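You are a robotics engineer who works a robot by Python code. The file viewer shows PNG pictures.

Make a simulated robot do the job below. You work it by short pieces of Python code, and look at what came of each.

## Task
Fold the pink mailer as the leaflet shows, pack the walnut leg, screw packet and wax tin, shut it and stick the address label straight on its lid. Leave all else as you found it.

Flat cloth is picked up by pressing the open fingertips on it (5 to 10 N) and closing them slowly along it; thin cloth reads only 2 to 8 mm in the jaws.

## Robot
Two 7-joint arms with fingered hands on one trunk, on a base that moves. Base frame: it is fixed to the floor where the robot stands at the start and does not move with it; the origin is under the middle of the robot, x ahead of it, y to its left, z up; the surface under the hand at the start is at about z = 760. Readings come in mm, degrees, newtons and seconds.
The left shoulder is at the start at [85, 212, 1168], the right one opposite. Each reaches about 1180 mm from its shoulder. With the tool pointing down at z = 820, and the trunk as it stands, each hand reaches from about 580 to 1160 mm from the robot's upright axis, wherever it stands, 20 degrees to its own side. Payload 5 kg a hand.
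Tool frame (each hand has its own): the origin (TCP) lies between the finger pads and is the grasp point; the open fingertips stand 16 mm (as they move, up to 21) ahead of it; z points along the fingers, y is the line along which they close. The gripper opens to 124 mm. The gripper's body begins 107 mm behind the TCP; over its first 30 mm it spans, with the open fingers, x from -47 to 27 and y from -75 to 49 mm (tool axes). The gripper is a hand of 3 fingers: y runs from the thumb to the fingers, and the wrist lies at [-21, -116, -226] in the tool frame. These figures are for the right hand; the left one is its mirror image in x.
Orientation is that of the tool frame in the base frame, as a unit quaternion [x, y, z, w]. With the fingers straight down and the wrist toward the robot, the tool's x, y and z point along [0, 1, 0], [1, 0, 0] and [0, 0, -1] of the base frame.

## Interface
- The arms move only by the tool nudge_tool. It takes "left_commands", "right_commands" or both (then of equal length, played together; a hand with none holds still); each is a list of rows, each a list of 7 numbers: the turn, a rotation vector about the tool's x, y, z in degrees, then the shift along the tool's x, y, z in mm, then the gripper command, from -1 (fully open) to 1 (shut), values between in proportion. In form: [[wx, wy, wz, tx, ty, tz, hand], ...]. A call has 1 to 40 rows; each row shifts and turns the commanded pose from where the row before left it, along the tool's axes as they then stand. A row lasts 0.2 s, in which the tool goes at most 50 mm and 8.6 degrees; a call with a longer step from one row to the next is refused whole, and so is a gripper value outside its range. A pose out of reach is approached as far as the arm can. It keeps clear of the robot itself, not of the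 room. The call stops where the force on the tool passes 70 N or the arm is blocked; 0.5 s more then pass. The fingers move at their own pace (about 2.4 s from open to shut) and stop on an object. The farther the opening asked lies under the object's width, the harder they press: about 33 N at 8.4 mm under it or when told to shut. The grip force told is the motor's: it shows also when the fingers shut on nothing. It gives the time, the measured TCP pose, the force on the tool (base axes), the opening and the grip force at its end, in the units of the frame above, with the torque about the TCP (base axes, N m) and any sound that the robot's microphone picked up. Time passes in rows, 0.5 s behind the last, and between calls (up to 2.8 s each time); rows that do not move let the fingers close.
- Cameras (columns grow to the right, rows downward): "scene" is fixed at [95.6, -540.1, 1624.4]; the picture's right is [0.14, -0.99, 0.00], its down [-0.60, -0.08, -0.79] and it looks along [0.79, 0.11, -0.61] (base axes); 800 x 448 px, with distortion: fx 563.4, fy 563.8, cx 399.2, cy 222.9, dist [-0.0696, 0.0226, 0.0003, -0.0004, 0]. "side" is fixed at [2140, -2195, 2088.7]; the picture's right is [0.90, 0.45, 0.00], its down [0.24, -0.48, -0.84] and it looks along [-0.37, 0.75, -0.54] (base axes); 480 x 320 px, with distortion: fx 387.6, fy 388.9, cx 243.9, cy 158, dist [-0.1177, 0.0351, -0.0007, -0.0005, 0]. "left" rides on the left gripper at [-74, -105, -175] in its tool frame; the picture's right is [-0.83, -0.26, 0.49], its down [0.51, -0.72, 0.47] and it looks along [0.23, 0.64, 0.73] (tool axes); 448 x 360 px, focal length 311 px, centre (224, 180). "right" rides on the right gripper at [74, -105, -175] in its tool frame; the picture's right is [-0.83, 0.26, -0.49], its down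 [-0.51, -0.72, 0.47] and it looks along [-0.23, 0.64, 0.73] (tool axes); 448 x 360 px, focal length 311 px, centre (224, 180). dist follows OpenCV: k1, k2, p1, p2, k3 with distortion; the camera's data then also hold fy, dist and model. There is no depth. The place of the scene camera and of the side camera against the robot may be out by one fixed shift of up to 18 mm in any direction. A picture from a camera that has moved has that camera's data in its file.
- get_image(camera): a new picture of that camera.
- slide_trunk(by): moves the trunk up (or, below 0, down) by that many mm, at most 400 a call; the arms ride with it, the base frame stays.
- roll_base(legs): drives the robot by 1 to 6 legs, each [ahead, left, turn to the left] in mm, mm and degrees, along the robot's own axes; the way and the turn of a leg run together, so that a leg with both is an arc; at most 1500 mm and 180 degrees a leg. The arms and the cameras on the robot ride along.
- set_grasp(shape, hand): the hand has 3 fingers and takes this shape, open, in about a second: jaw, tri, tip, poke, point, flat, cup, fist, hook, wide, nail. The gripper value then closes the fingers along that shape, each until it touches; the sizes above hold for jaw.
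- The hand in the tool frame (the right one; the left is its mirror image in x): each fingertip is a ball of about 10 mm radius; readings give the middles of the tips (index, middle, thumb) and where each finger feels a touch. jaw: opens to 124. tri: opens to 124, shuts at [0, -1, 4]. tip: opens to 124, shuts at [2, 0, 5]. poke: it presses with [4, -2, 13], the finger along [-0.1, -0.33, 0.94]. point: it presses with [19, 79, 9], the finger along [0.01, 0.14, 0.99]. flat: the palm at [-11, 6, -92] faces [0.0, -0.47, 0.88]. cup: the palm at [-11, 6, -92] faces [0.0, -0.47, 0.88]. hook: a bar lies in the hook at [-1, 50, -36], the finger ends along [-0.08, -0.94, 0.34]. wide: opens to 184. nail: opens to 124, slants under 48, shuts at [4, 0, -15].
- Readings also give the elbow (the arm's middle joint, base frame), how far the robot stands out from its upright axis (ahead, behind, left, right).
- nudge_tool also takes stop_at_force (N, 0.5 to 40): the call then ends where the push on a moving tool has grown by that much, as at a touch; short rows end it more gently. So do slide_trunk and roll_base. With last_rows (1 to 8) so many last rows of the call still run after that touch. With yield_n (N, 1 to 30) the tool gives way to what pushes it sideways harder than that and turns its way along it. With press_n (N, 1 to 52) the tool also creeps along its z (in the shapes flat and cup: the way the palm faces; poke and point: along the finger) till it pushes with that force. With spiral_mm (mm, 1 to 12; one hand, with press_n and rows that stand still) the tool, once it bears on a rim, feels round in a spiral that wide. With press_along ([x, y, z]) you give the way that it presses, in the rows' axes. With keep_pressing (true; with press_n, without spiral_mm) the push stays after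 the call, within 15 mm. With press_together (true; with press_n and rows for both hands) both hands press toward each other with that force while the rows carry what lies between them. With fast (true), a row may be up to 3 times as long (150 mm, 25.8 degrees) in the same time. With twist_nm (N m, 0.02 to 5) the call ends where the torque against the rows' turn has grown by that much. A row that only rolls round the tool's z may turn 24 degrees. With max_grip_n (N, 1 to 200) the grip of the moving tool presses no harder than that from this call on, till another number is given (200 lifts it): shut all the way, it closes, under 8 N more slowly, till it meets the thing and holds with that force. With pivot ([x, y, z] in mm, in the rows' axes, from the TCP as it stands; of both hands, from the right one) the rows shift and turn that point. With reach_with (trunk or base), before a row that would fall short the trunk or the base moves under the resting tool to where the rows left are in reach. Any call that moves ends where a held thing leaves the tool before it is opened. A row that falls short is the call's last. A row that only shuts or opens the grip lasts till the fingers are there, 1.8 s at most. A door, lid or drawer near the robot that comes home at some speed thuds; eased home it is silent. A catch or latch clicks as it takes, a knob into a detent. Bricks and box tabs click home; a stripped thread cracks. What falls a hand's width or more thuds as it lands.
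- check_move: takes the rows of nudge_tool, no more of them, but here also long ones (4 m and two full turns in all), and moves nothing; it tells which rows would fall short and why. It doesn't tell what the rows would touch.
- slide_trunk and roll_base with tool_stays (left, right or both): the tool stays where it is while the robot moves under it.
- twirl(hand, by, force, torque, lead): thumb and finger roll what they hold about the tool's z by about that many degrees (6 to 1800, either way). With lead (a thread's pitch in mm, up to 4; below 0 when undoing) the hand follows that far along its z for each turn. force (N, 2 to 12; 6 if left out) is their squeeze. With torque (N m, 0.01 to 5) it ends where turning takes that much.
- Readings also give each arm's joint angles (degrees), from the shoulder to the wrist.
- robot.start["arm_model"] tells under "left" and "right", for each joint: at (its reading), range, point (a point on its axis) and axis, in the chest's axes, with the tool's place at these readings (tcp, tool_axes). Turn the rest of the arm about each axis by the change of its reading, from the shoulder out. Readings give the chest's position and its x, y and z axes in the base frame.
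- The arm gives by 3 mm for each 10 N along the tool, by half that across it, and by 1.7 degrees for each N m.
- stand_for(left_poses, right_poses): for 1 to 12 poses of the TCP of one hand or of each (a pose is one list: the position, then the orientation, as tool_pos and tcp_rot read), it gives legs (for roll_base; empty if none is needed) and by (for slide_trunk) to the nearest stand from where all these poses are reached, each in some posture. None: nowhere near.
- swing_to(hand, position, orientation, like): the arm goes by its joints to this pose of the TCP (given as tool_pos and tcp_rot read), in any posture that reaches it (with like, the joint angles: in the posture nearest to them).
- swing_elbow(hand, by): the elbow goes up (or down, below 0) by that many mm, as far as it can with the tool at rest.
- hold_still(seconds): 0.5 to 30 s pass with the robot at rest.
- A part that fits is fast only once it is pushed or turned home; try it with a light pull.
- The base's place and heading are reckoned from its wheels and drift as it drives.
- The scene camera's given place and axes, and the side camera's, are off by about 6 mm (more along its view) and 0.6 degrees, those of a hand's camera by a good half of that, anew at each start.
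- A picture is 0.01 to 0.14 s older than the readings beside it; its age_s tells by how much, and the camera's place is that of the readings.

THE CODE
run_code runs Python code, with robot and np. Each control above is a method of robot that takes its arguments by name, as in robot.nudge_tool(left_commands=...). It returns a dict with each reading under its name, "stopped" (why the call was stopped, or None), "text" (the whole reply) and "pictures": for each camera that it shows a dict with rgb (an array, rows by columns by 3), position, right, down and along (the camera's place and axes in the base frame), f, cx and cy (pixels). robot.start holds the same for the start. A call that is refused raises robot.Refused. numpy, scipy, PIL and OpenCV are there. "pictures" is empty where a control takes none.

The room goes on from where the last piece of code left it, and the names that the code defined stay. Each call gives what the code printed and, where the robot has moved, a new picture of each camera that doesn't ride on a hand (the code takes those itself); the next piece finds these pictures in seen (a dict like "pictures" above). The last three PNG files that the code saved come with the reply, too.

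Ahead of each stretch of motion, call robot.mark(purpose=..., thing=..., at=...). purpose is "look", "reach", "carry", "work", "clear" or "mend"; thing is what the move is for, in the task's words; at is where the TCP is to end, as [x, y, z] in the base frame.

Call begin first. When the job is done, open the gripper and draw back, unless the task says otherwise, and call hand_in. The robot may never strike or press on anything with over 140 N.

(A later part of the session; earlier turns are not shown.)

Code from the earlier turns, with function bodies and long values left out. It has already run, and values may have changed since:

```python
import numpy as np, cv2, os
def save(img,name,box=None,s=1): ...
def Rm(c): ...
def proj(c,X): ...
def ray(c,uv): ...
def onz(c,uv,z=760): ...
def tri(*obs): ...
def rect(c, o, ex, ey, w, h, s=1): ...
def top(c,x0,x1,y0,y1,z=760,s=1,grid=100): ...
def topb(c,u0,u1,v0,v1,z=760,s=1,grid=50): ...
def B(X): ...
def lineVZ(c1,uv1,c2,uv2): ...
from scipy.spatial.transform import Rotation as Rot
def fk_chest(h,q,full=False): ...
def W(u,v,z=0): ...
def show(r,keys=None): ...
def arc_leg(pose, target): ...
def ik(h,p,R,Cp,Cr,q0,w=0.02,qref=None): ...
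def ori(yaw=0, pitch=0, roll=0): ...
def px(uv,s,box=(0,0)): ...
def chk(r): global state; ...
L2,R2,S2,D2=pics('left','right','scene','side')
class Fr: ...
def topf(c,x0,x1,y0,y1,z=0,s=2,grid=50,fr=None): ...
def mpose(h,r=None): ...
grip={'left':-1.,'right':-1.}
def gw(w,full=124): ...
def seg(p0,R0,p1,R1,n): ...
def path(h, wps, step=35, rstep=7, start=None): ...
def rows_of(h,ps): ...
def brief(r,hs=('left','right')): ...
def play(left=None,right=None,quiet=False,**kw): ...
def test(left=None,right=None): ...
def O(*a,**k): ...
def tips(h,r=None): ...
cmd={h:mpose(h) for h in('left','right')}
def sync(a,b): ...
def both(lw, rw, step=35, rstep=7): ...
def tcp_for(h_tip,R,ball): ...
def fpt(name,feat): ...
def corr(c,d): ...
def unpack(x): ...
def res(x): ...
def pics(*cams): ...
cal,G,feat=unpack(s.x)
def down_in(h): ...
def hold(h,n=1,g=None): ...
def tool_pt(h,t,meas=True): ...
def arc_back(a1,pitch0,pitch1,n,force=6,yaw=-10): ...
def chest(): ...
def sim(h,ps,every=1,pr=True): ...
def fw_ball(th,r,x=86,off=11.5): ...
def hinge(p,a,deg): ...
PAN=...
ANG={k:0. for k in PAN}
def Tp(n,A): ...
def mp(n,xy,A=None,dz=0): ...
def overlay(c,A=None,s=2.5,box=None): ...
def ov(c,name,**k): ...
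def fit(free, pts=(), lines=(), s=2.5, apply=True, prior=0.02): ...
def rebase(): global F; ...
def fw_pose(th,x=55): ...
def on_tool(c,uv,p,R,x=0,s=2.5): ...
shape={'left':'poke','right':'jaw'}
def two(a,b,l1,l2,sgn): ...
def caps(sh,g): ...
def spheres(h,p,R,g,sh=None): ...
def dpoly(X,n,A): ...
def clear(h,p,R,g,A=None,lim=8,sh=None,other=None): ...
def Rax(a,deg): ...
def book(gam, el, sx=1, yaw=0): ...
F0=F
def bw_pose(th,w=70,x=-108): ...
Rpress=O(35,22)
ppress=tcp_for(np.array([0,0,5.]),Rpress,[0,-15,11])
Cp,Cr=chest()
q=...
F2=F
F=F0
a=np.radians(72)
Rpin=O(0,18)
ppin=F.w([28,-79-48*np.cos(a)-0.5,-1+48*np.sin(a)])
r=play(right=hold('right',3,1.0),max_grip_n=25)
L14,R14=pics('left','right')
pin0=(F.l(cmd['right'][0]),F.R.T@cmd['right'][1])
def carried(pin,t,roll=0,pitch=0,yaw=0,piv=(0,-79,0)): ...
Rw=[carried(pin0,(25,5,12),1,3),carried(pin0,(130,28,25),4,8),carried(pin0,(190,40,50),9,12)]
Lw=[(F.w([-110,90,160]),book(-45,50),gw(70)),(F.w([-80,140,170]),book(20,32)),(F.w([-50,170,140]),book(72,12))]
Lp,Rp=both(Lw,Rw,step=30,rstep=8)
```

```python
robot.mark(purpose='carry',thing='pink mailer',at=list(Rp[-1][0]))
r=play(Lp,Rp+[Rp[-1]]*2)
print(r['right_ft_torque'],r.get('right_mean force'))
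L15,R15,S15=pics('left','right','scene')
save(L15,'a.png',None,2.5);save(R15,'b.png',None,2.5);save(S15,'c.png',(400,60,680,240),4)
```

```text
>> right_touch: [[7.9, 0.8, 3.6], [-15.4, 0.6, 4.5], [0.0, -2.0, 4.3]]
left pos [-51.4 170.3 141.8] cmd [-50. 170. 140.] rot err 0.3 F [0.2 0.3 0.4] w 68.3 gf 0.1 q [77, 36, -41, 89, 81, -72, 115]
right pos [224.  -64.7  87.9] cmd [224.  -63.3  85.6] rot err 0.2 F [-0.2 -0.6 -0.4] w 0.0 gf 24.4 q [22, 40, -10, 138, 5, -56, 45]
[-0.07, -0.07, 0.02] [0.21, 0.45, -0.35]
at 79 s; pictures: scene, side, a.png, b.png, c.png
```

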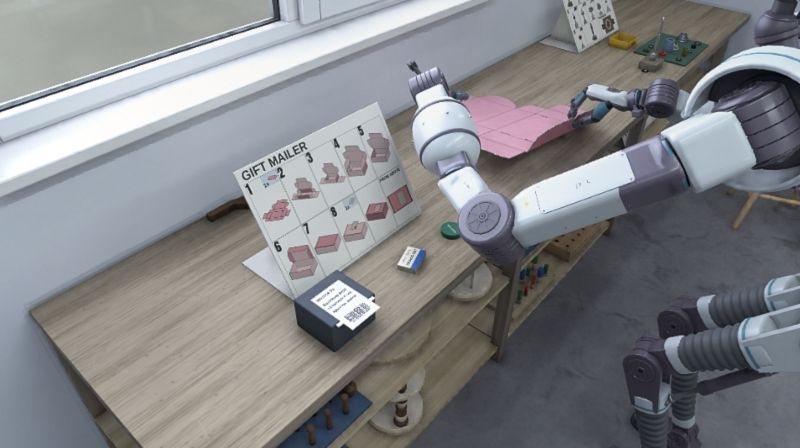

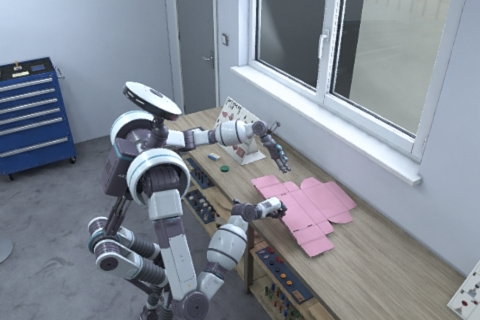

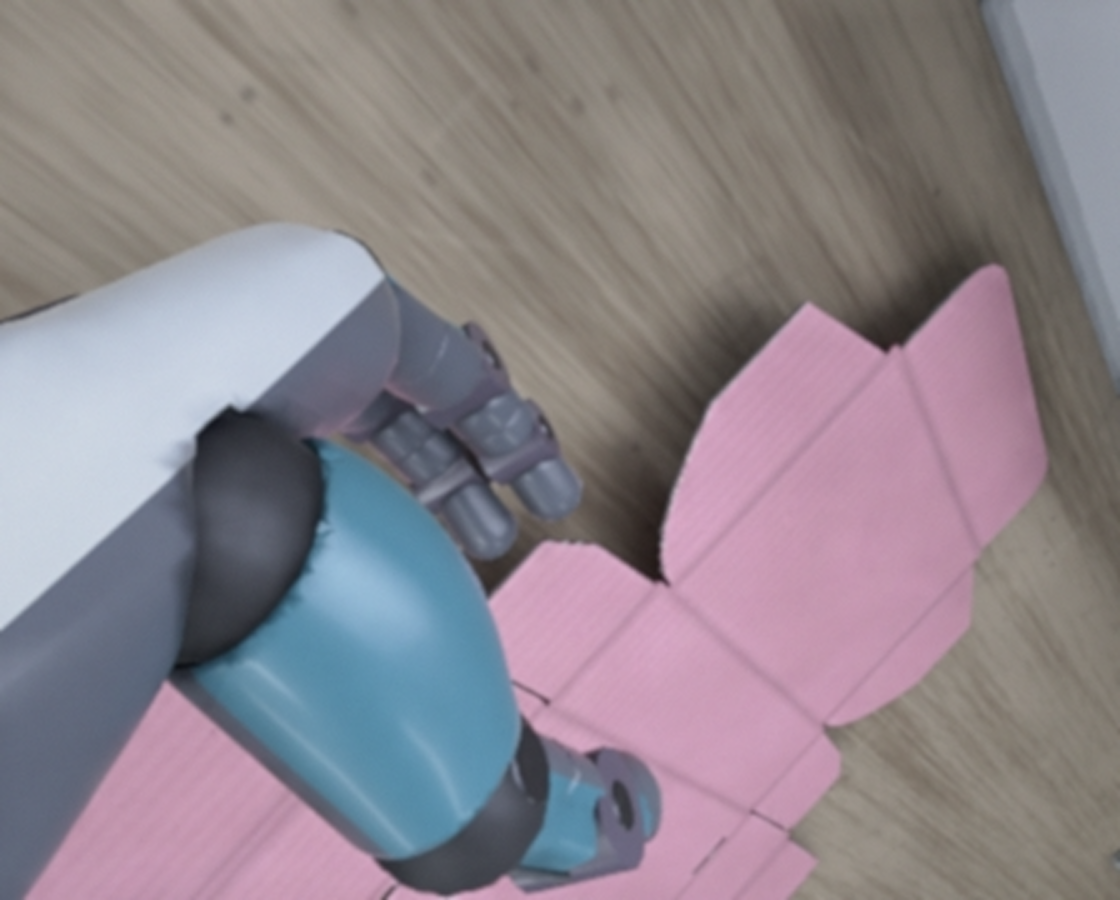

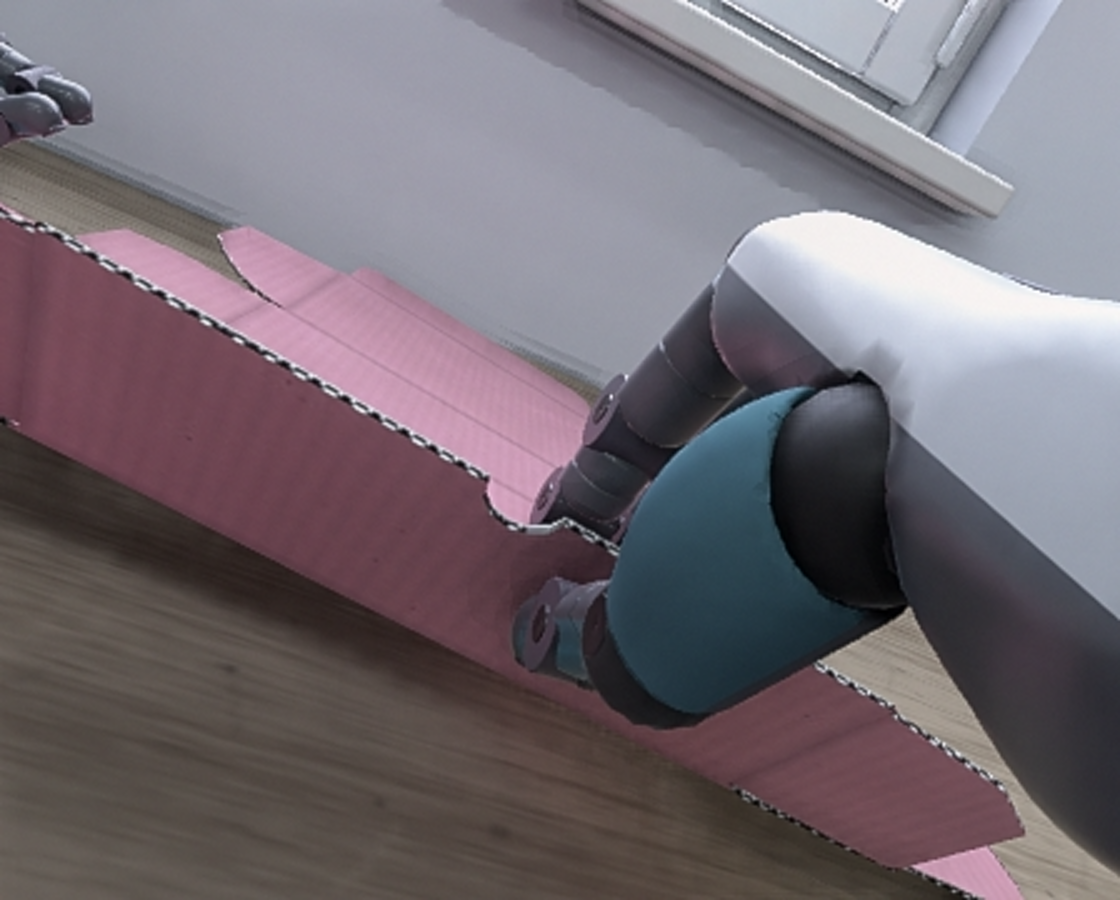

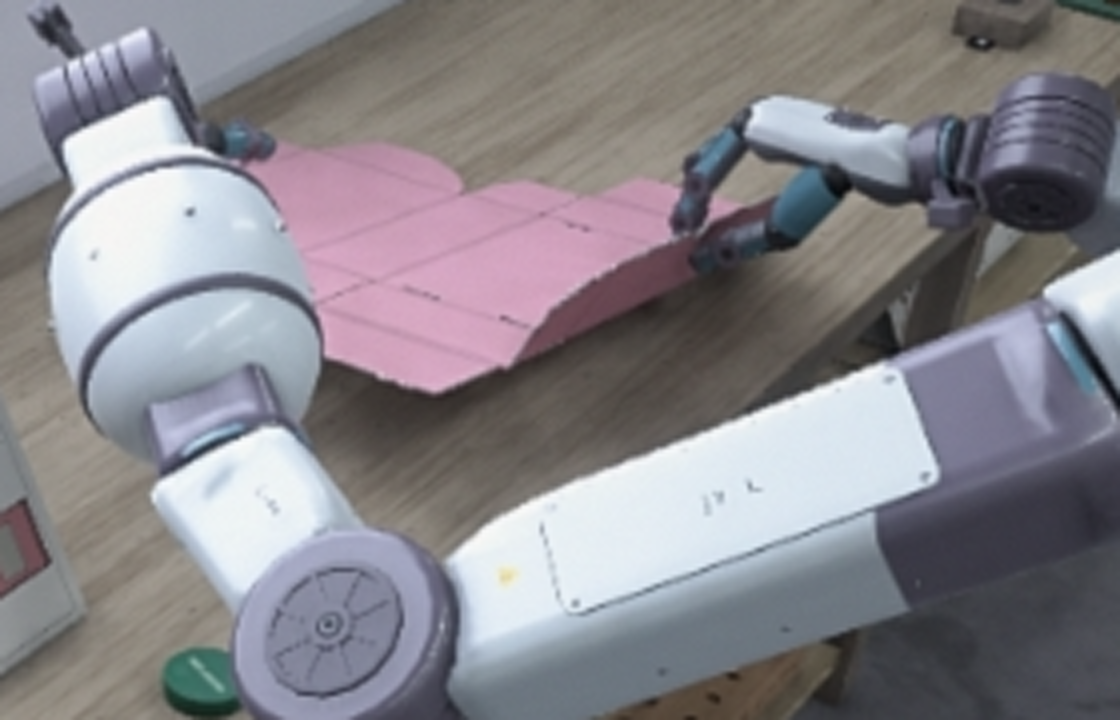

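```python
F=F2
ANG.update(x=0,y=0,z=35,yaw=0,rx=-5,ry=9,fw=62)
fit(['x','y','z','yaw','rx','ry','fw','bw','lid','wL','eBL','oL'],[(L15,'base',(-124.5,81),(549,703)),(L15,'base',(124.5,81),(752,811)),(L15,'bw',(-120,156),(669,584)),(L15,'bw',(120,156),(826,725)),(L15,'lid',(-115,310),(893,347)),(L15,'lid',(115,310),(978,552)),(L15,'wL',(-181,278),(808,303)),(L15,'wL',(-181,222),(711,403)),(L15,'eBL',(-197,136.4),(543,542)),(L15,'eBL',(-173,149.5),(595,544)),(L15,'base',(119.7,58),(725,838)),(L15,'base',(119.7,26),(694,874)),
 (R15,'wL',(-181,278),(247,226)),(R15,'wL',(-181,222),(220,236)),(R15,'eBL',(-197,136.4),(127,230)),(R15,'fw',(-10,-154),(487,477)),(R15,'fw',(10,-154),(561,521)),(R15,'fw',(-123,-154),(42,226)),(R15,'fw',(-123,-80),(18,425)),(R15,'fw',(123,-80),(736,788))],prior=0.05)
ov(L15,'a.png');ov(R15,'b.png')
for n,xy in [('eBL',(-197,136)),('eBL',(-197,85)),('bw',(-123,156)),('base',(-126,79)),('wL',(-181,222)),('iL',(-280,73)),('iL',(-280,-73)),('base',(0,-79))]: print(n,xy,mp(n,xy).round())
```

```text
{'x': -0.8, 'y': -10.5, 'z': 43.5, 'yaw': -0.4, 'rx': -4.5, 'ry': 7.7, 'fw': 63.3, 'bw': 0.3, 'lid': -0.1, 'wL': 1.8, 'eBL': -0.2, 'oL': 0.0} res [-0.1  0.2  0.3  0.1 -1.2 -0.3  0.2  0.2  0.9 -2.7  0.7 -0.8 -0.6 -0.6
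  0.7  0.5  0.1  0.1  0.9 -0.1  0.7 -0.8  0.1 -0.6  1.1  1.6  0.1 -0.3
  0.4  0.9  3.3  1.1  1.6 -0.7 -3.8 -3.5 -1.4  0.9 -0.5  1.4]
eBL (-197, 136) [[-197.  126.   59.]]
eBL (-197, 85) [[-196.   75.   63.]]
bw (-123, 156) [[-123.  146.   48.]]
base (-126, 79) [[-126.   69.   54.]]
wL (-181, 222) [[-181.  212.   53.]]
iL (-280, 73) [[-279.   64.   75.]]
iL (-280, -73) [[-278.  -82.   86.]]
base (0, -79) [[ -0. -89.  50.]]
at 79 s; pictures: a.png, b.png
```

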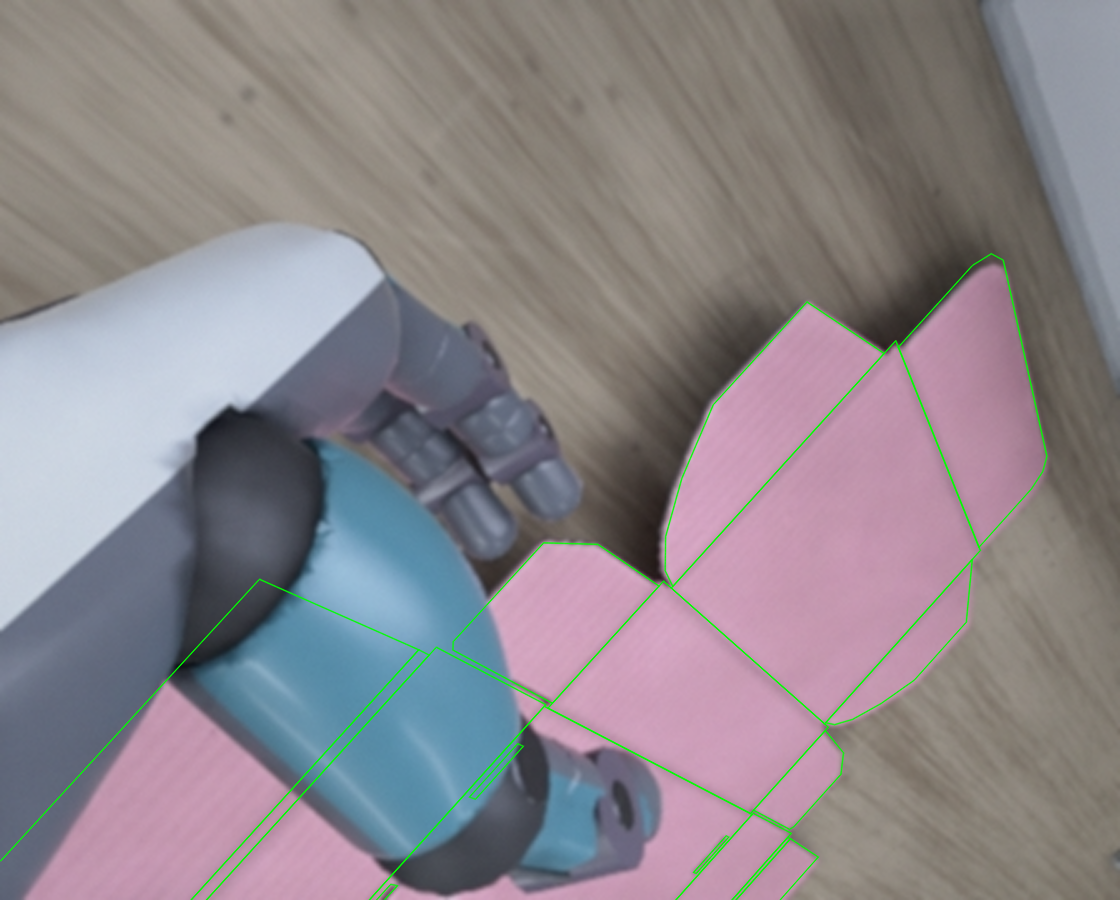

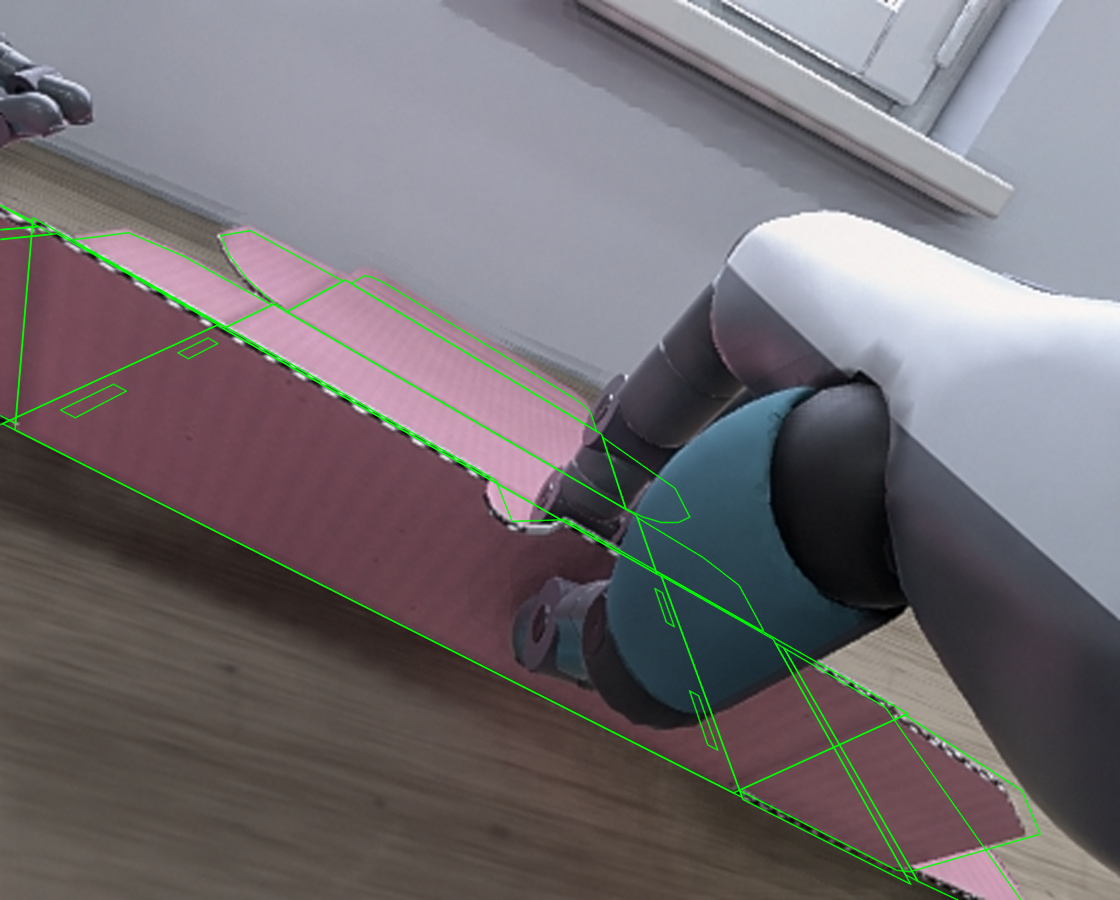

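```python
midL=np.array([3.5,45,5.])
Rl=book(70,10)
Lp=path('left',[(tcp_for(midL,Rl,[-222,142,60]),Rl),(tcp_for(midL,Rl,[-215,140,22]),Rl),(tcp_for(midL,Rl,[-106,138,19]),Rl)],step=25)
test(Lp);_=sim('left',Lp,3)
for i in range(len(Lp)):
    nm,X,rr=spheres('left',*Lp[i]);print(i,'minX',(X[:,0]-rr).min().round(),clear('left',*Lp[i]))
```

```text
check(9 rows): every row is in reach
left fingertips at the last pose, as now bent (base frame): [[1680.0, -572.0, 787.0], [1665.0, -591.0, 778.0], [1668.0, -611.0, 867.0]]
0 [75, 35, -41, 88, 81, -69, 113] 0.0 elbow [-662.0, -295.0, 174.0] wrist [-431.0, 72.0, 265.0]
3 [72, 33, -42, 86, 79, -64, 110] 0.0 elbow [-647.0, -306.0, 149.0] wrist [-417.0, 68.0, 205.0]
6 [73, 28, -45, 85, 75, -63, 114] 0.0 elbow [-608.0, -289.0, 142.0] wrist [-351.0, 67.0, 203.0]
8 [74, 24, -47, 84, 72, -62, 117] 0.0 elbow [-580.0, -277.0, 139.0] wrist [-308.0, 66.0, 202.0]
0 minX -495.0 {}
1 minX -487.0 {}
2 minX -484.0 {}
3 minX -480.0 {'middle/table': 7}
4 minX -458.0 {'middle/table': 6}
5 minX -437.0 {'middle/table': 6}
6 minX -415.0 {'middle/table': 5}
7 minX -393.0 {'middle/table': 4}
8 minX -371.0 {'palm/eBL': 4, 'middle/table': 4}
at 79 s; pictures: scene, side
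```

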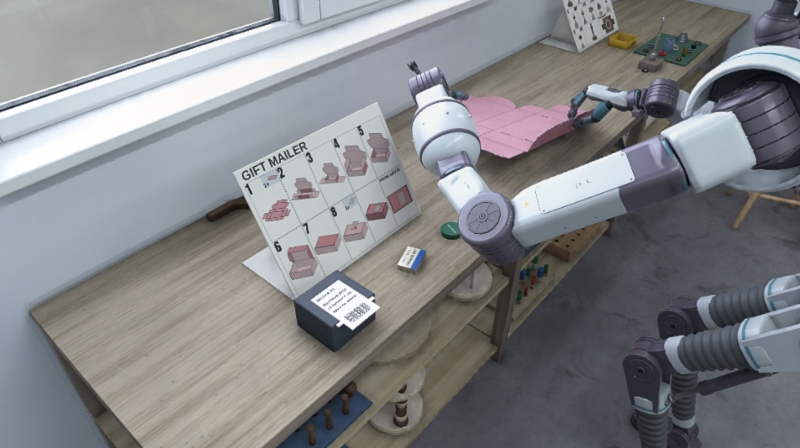

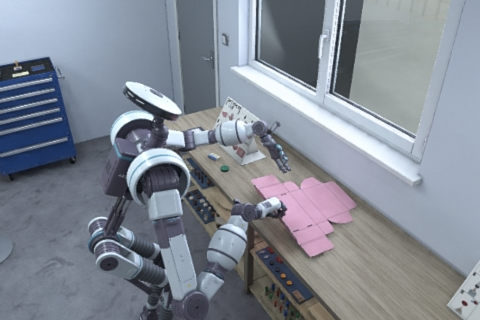

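```python
Lp=path('left',[(tcp_for(midL,Rl,[-222,142,60]),Rl),(tcp_for(midL,Rl,[-212,140,25]),Rl),(tcp_for(midL,Rl,[-106,138,22]),Rl)],step=25)
robot.mark(purpose='reach',thing='pink mailer back wall',at=list(Lp[-1][0]))
r=play(left=Lp)
pd,Rd=carried(pin0,(0,2,14),4.5,5)
robot.mark(purpose='carry',thing='pink mailer',at=list(pd))
r=play(right=path('right',[(pd,Rd,None,4)])+[(pd,Rd,gw(28))]*3)
L16,R16=pics('left','right')
ANG.update(x=0,y=0,z=22,yaw=0,rx=4,ry=4.5,fw=71)
ov(L16,'a.png');ov(R16,'b.png')
```

```text
>> left_touch: [-, [19.4, 79.6, -42.0], -]
>> right_touch: [[8.5, 1.3, 2.5], [-15.8, 1.1, 4.3], [0.2, -1.8, 4.0]]
left pos [-102.4  123.6   70.9] cmd [-103.4  125.9   65.7] rot err 0.9 F [-1.6  0.1  6.5] w 68.7 gf 0.0 q [75, 24, -47, 85, 71, -63, 118]
right pos [  33.8 -105.1   87.9] cmd [  34.  -103.3   85.6] rot err 0.2 F [-0.7  0.7 -0.7] w 0.0 gf 25.2 q [22, 40, -10, 138, 5, -56, 45]
>> left_touch: [[-10.2, 36.9, 5.9], [19.7, 79.7, -42.8], -]
left pos [-102.1  123.6   71. ] cmd [-103.4  125.9   65.7] rot err 0.8 F [-1.3  0.1  6.9] w 69.0 gf 0.1 q [75, 24, -47, 85, 71, -63, 118]
right pos [ 30.4 -96.5  56.3] cmd [ 31.3 -96.2  54.8] rot err 0.2 F [ 0.  -0.2  0.4] w 28.9 gf 0.0 q [27, 40, -15, 135, 8, -63, 42]
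at 85 s; pictures: scene, side, a.png, b.png
```

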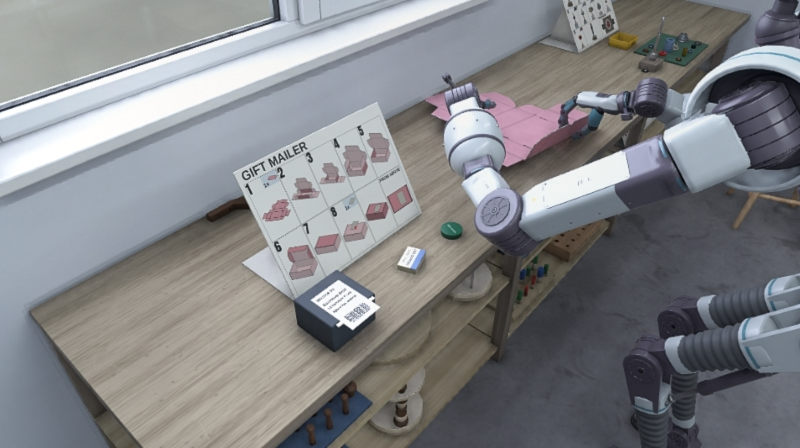

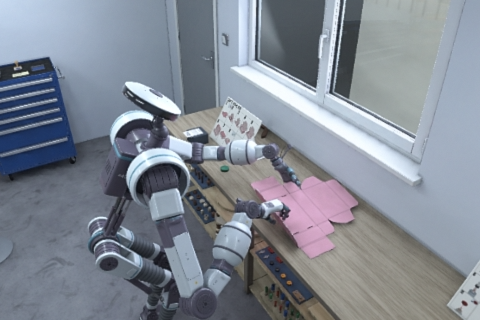

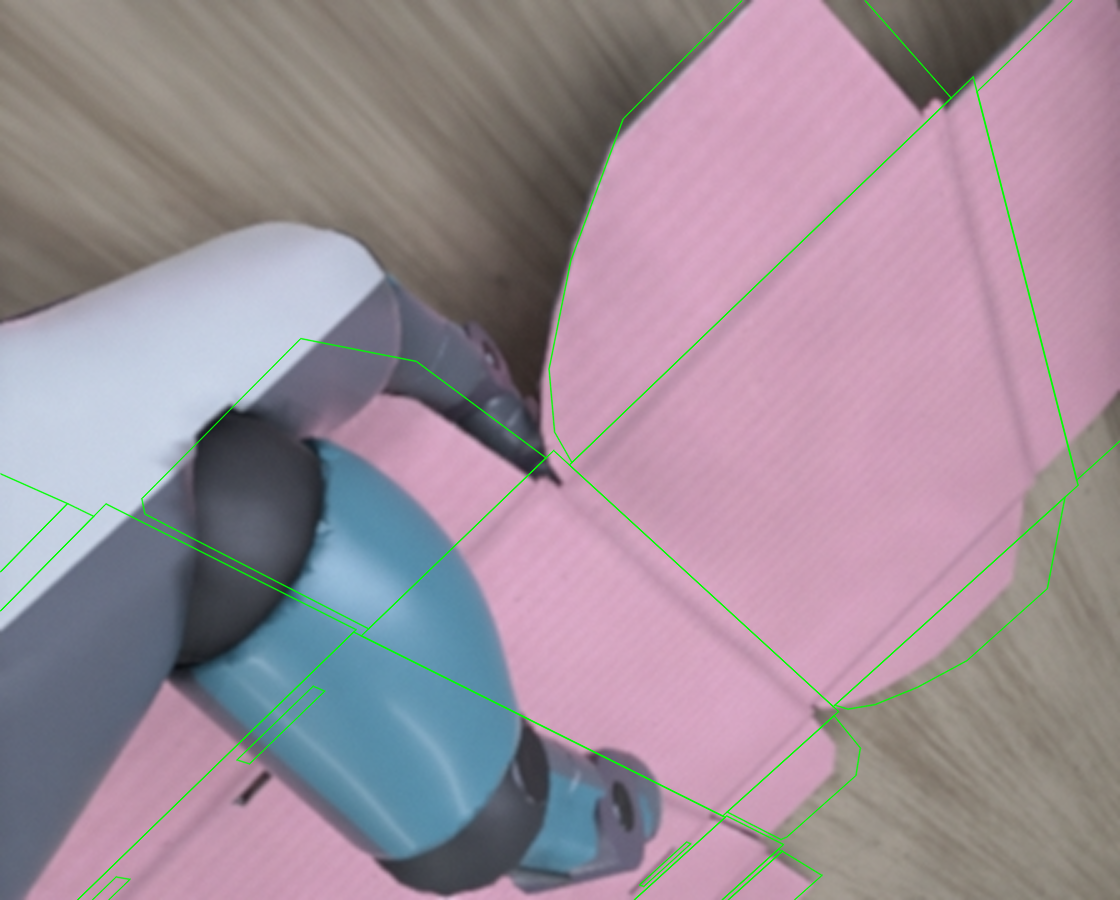

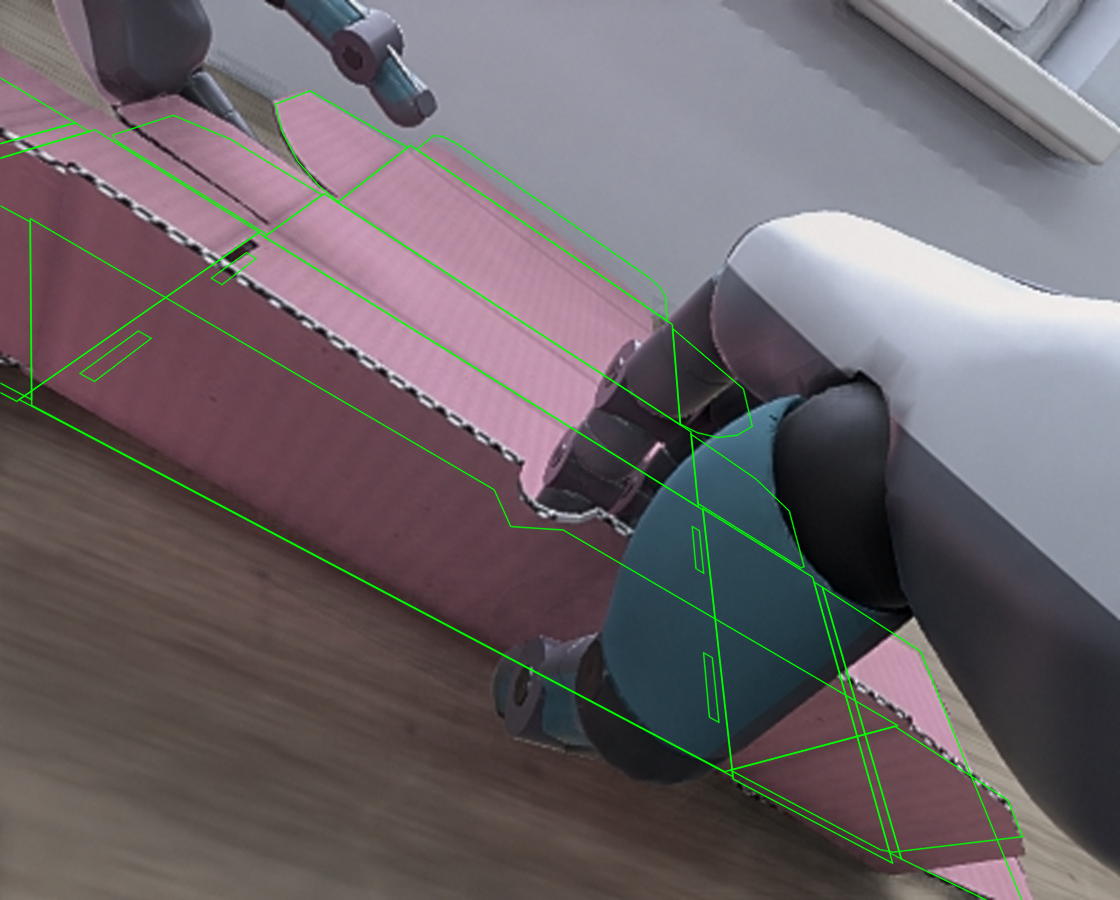

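```python
fit(['x','y','z','yaw','rx','ry','fw','bw','lid'],[(L16,'base',(124.5,81),(713,817)),(L16,'bw',(-121,155),(561,483)),(L16,'bw',(121,155),(815,709)),(L16,'lid',(-115,310),(935,98)),(L16,'lid',(115,310),(1036,474)),(L16,'base',(-119.7,58),(268,775)),(L16,'base',(119.7,58),(682,843)),
 (R16,'wL',(-181,278),(309,92)),(R16,'wL',(-181,222),(275,103)),(R16,'eBL',(-197,136.4),(173,94)),(R16,'base',(-124.5,81),(267,222)),(R16,'base',(-119.7,58),(255,242)),(R16,'fw',(-10,-154),(522,463)),(R16,'fw',(10,-154),(600,511)),(R16,'fw',(-123,-154),(75,168))],prior=0.05)
ov(L16,'a.png');ov(R16,'b.png')
for n,xy in [('bw',(-123,156)),('base',(-126,79)),('base',(0,-79)),('fw',(30,-154)),('base',(0,-15))]: print(n,xy,mp(n,xy).round())
print(tips('left'),tips('right'))
```

```text
{'x': 1.0, 'y': -7.0, 'z': 26.4, 'yaw': 0.2, 'rx': 3.0, 'ry': 7.4, 'fw': 77.1, 'bw': -1.7, 'lid': -1.3} res [  0.2   0.3  -5.5   0.5   0.5   0.6   0.7  -2.4  -1.2   0.6  17.2 -17.9
  -2.3   1.9  -1.1   0.3  -0.5  -1.2   0.5   1.7  -0.3  -0.7  -0.2  -0.
   3.2   1.7  -1.5   0.    0.4  -0.5]
bw (-123, 156) [[-121.  149.   48.]]
base (-126, 79) [[-124.   72.   47.]]
base (0, -79) [[  1. -86.  22.]]
fw (30, -154) [[  40. -105.   89.]]
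base (0, -15) [[  1. -22.  26.]]
[[-104.97697458  148.08692234   31.56752695]
 [-106.11067626  124.01280152   24.39456194]
 [ -91.17702393  108.12994645  111.48762104]] [[  22.41053898  -72.83152023   60.82436324]
 [  46.85063776  -72.96406159   60.34062361]
 [  28.41686908 -118.86608199   44.32123861]]
at 85 s; pictures: a.png, b.png
```

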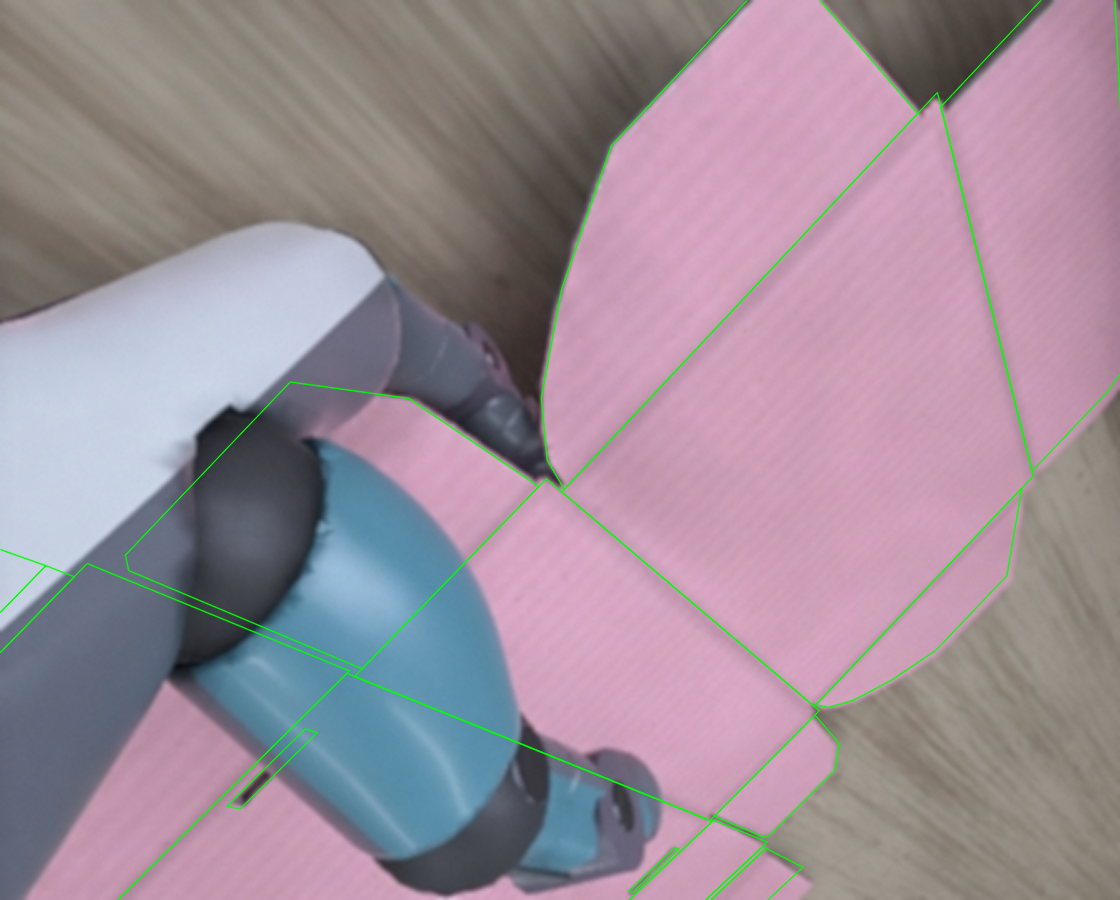

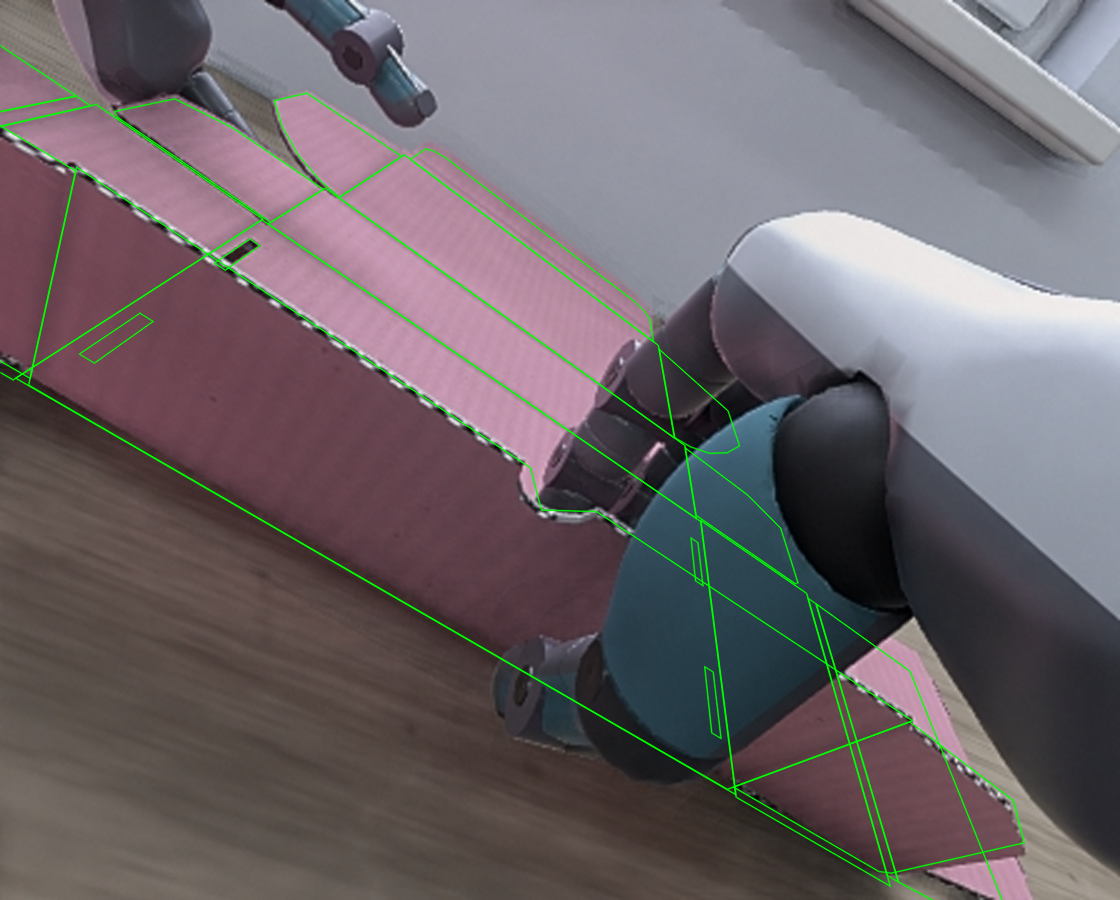

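```python
thC=np.array([0,-10.5,4.])
Rpress=O(35,20)
Rp=path('right',[(F.w([32,-104,112]),O(3,20),gw(24)),(tcp_for(thC,O(20,20),[15,-45,108]),O(20,20),gw(2)),(tcp_for(thC,Rpress,[3,-20,55]),Rpress),(tcp_for(thC,Rpress,[2,-20,14]),Rpress,None,4)],step=25)
test(None,Rp)
for i in range(0,len(Rp)-3): print(i,clear('right',*Rp[i],lim=4))
robot.mark(purpose='work',thing='pink mailer base',at=list(Rp[-1][0]))
r=play(right=Rp)
if not r.get('stopped'):
    r=play(right=hold('right',5),press_n=15,press_along=down_in('right'),keep_pressing=True)
L16,R16=pics('left','right')
ANG.update(x=1,y=-7,z=0,yaw=0,rx=0,ry=0,fw=74,bw=30,lid=0,wL=0,eBL=0)
ov(L16,'a.png');ov(R16,'b.png')
```

```text
check(13 rows): every row is in reach
right fingertips at the last pose, as now bent (base frame): [[1664.0, -740.0, 789.0], [1688.0, -739.0, 790.0], [1673.0, -786.0, 774.0]]
0 {}
1 {}
2 {}
3 {}
4 {}
5 {}
6 {}
7 {}
8 {}
9 {}
>> left_touch: [[-8.8, 38.4, 2.9], [19.1, 76.0, -45.1], -]
left pos [-102.6  124.1   70.6] cmd [-103.4  125.9   65.7] rot err 0.9 F [-0.6  0.1  5.3] w 69.2 gf 0.1 q [75, 24, -47, 85, 71, -63, 118]
right pos [ -2.6 -14.4  28.3] cmd [ -2.9 -13.   21.3] rot err 0.4 F [-0.  -1.4  8. ] w 0.2 gf 25.3 q [47, 48, -28, 115, 52, -44, 0]
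>> left_touch: [[-9.2, 37.6, 3.5], [19.5, 77.4, -45.6], -]
left pos [-102.6  124.3   70.7] cmd [-103.4  125.9   65.7] rot err 1.0 F [-0.7  1.5  4.5] w 69.9 gf 0.1 q [75, 24, -47, 84, 71, -63, 117]
right pos [ -2.2 -14.9  25.1] cmd [ -2.2 -14.9  25.1] rot err 0.0 F [ 3.  -1.9 14.1] w 0.2 gf 24.5 q [47, 48, -28, 115, 52, -44, 0]
at 90 s; pictures: scene, side, a.png, b.png
```

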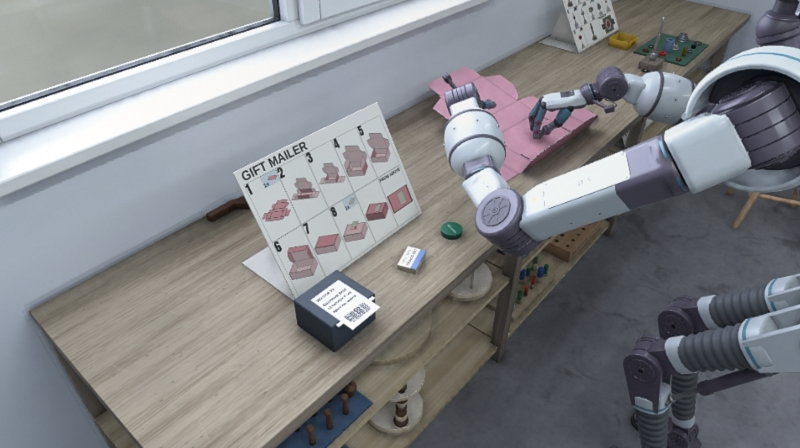

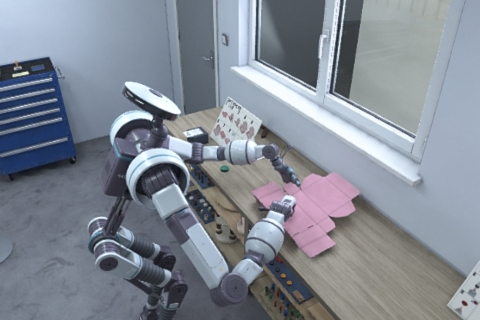

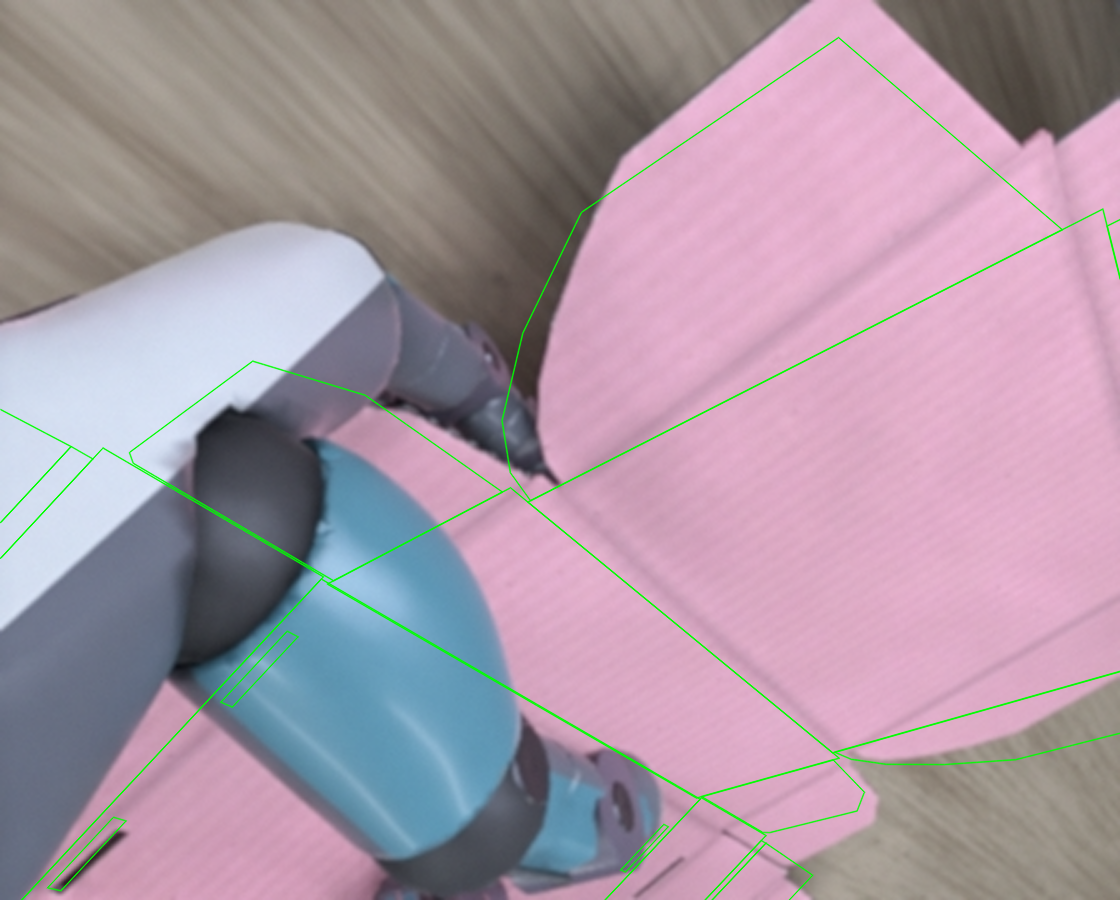

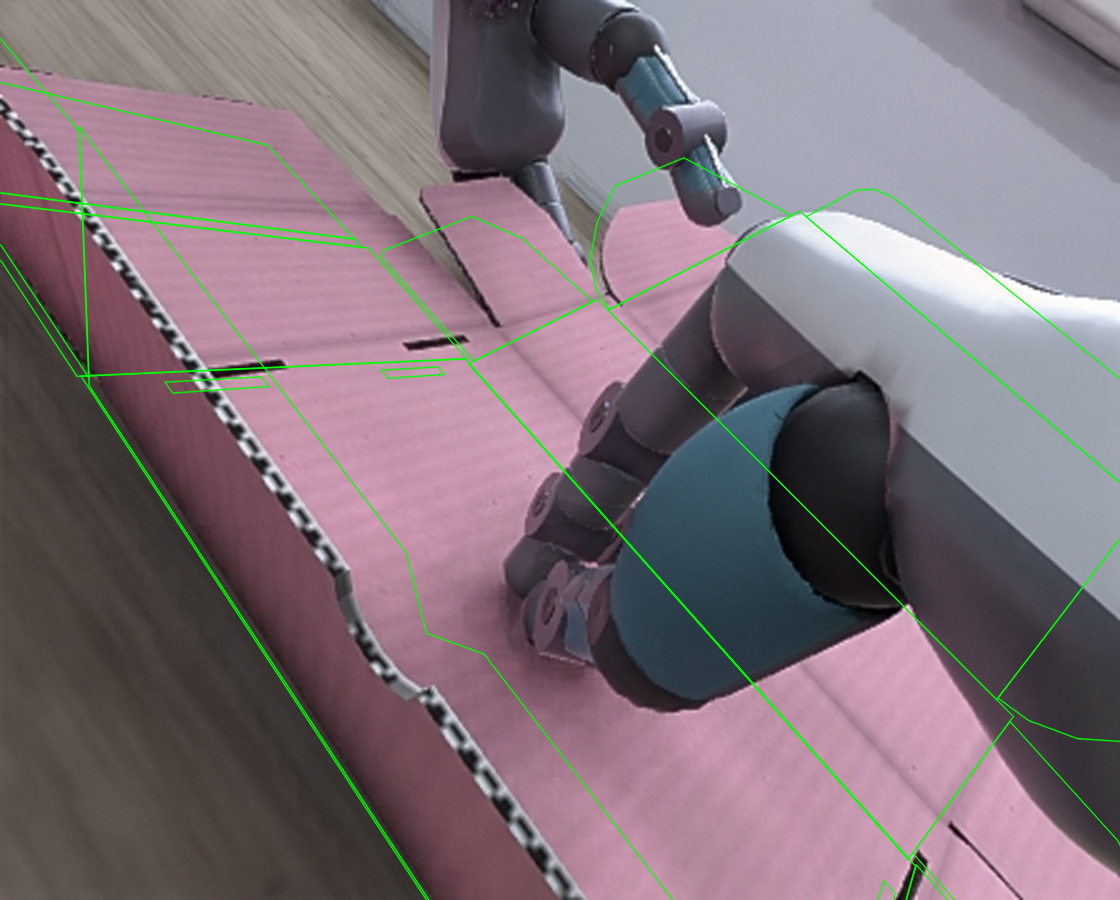

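```python
r=play(right=hold('right',7),press_n=26,press_along=down_in('right'),keep_pressing=True)
L16,R16=pics('left','right')
ov(L16,'a.png');ov(R16,'b.png')
```

```text
>> left_touch: [[-8.0, 36.3, 2.7], [19.5, 78.0, -45.4], -]
>> right_touch: [-, -, [2.5, -1.9, 9.6]]
left pos [-102.7  123.5   70.2] cmd [-103.4  125.9   65.7] rot err 1.3 F [0.5 2.5 3.4] w 69.1 gf 0.0 q [75, 24, -47, 84, 71, -63, 117]
right pos [ -1.6 -14.4  20.5] cmd [ -1.6 -14.4  20.5] rot err 0.0 F [ 3.5 -2.7 24.7] w 0.2 gf 24.7 q [46, 48, -28, 115, 52, -43, 0]
at 91 s; pictures: scene, side, a.png, b.png
```

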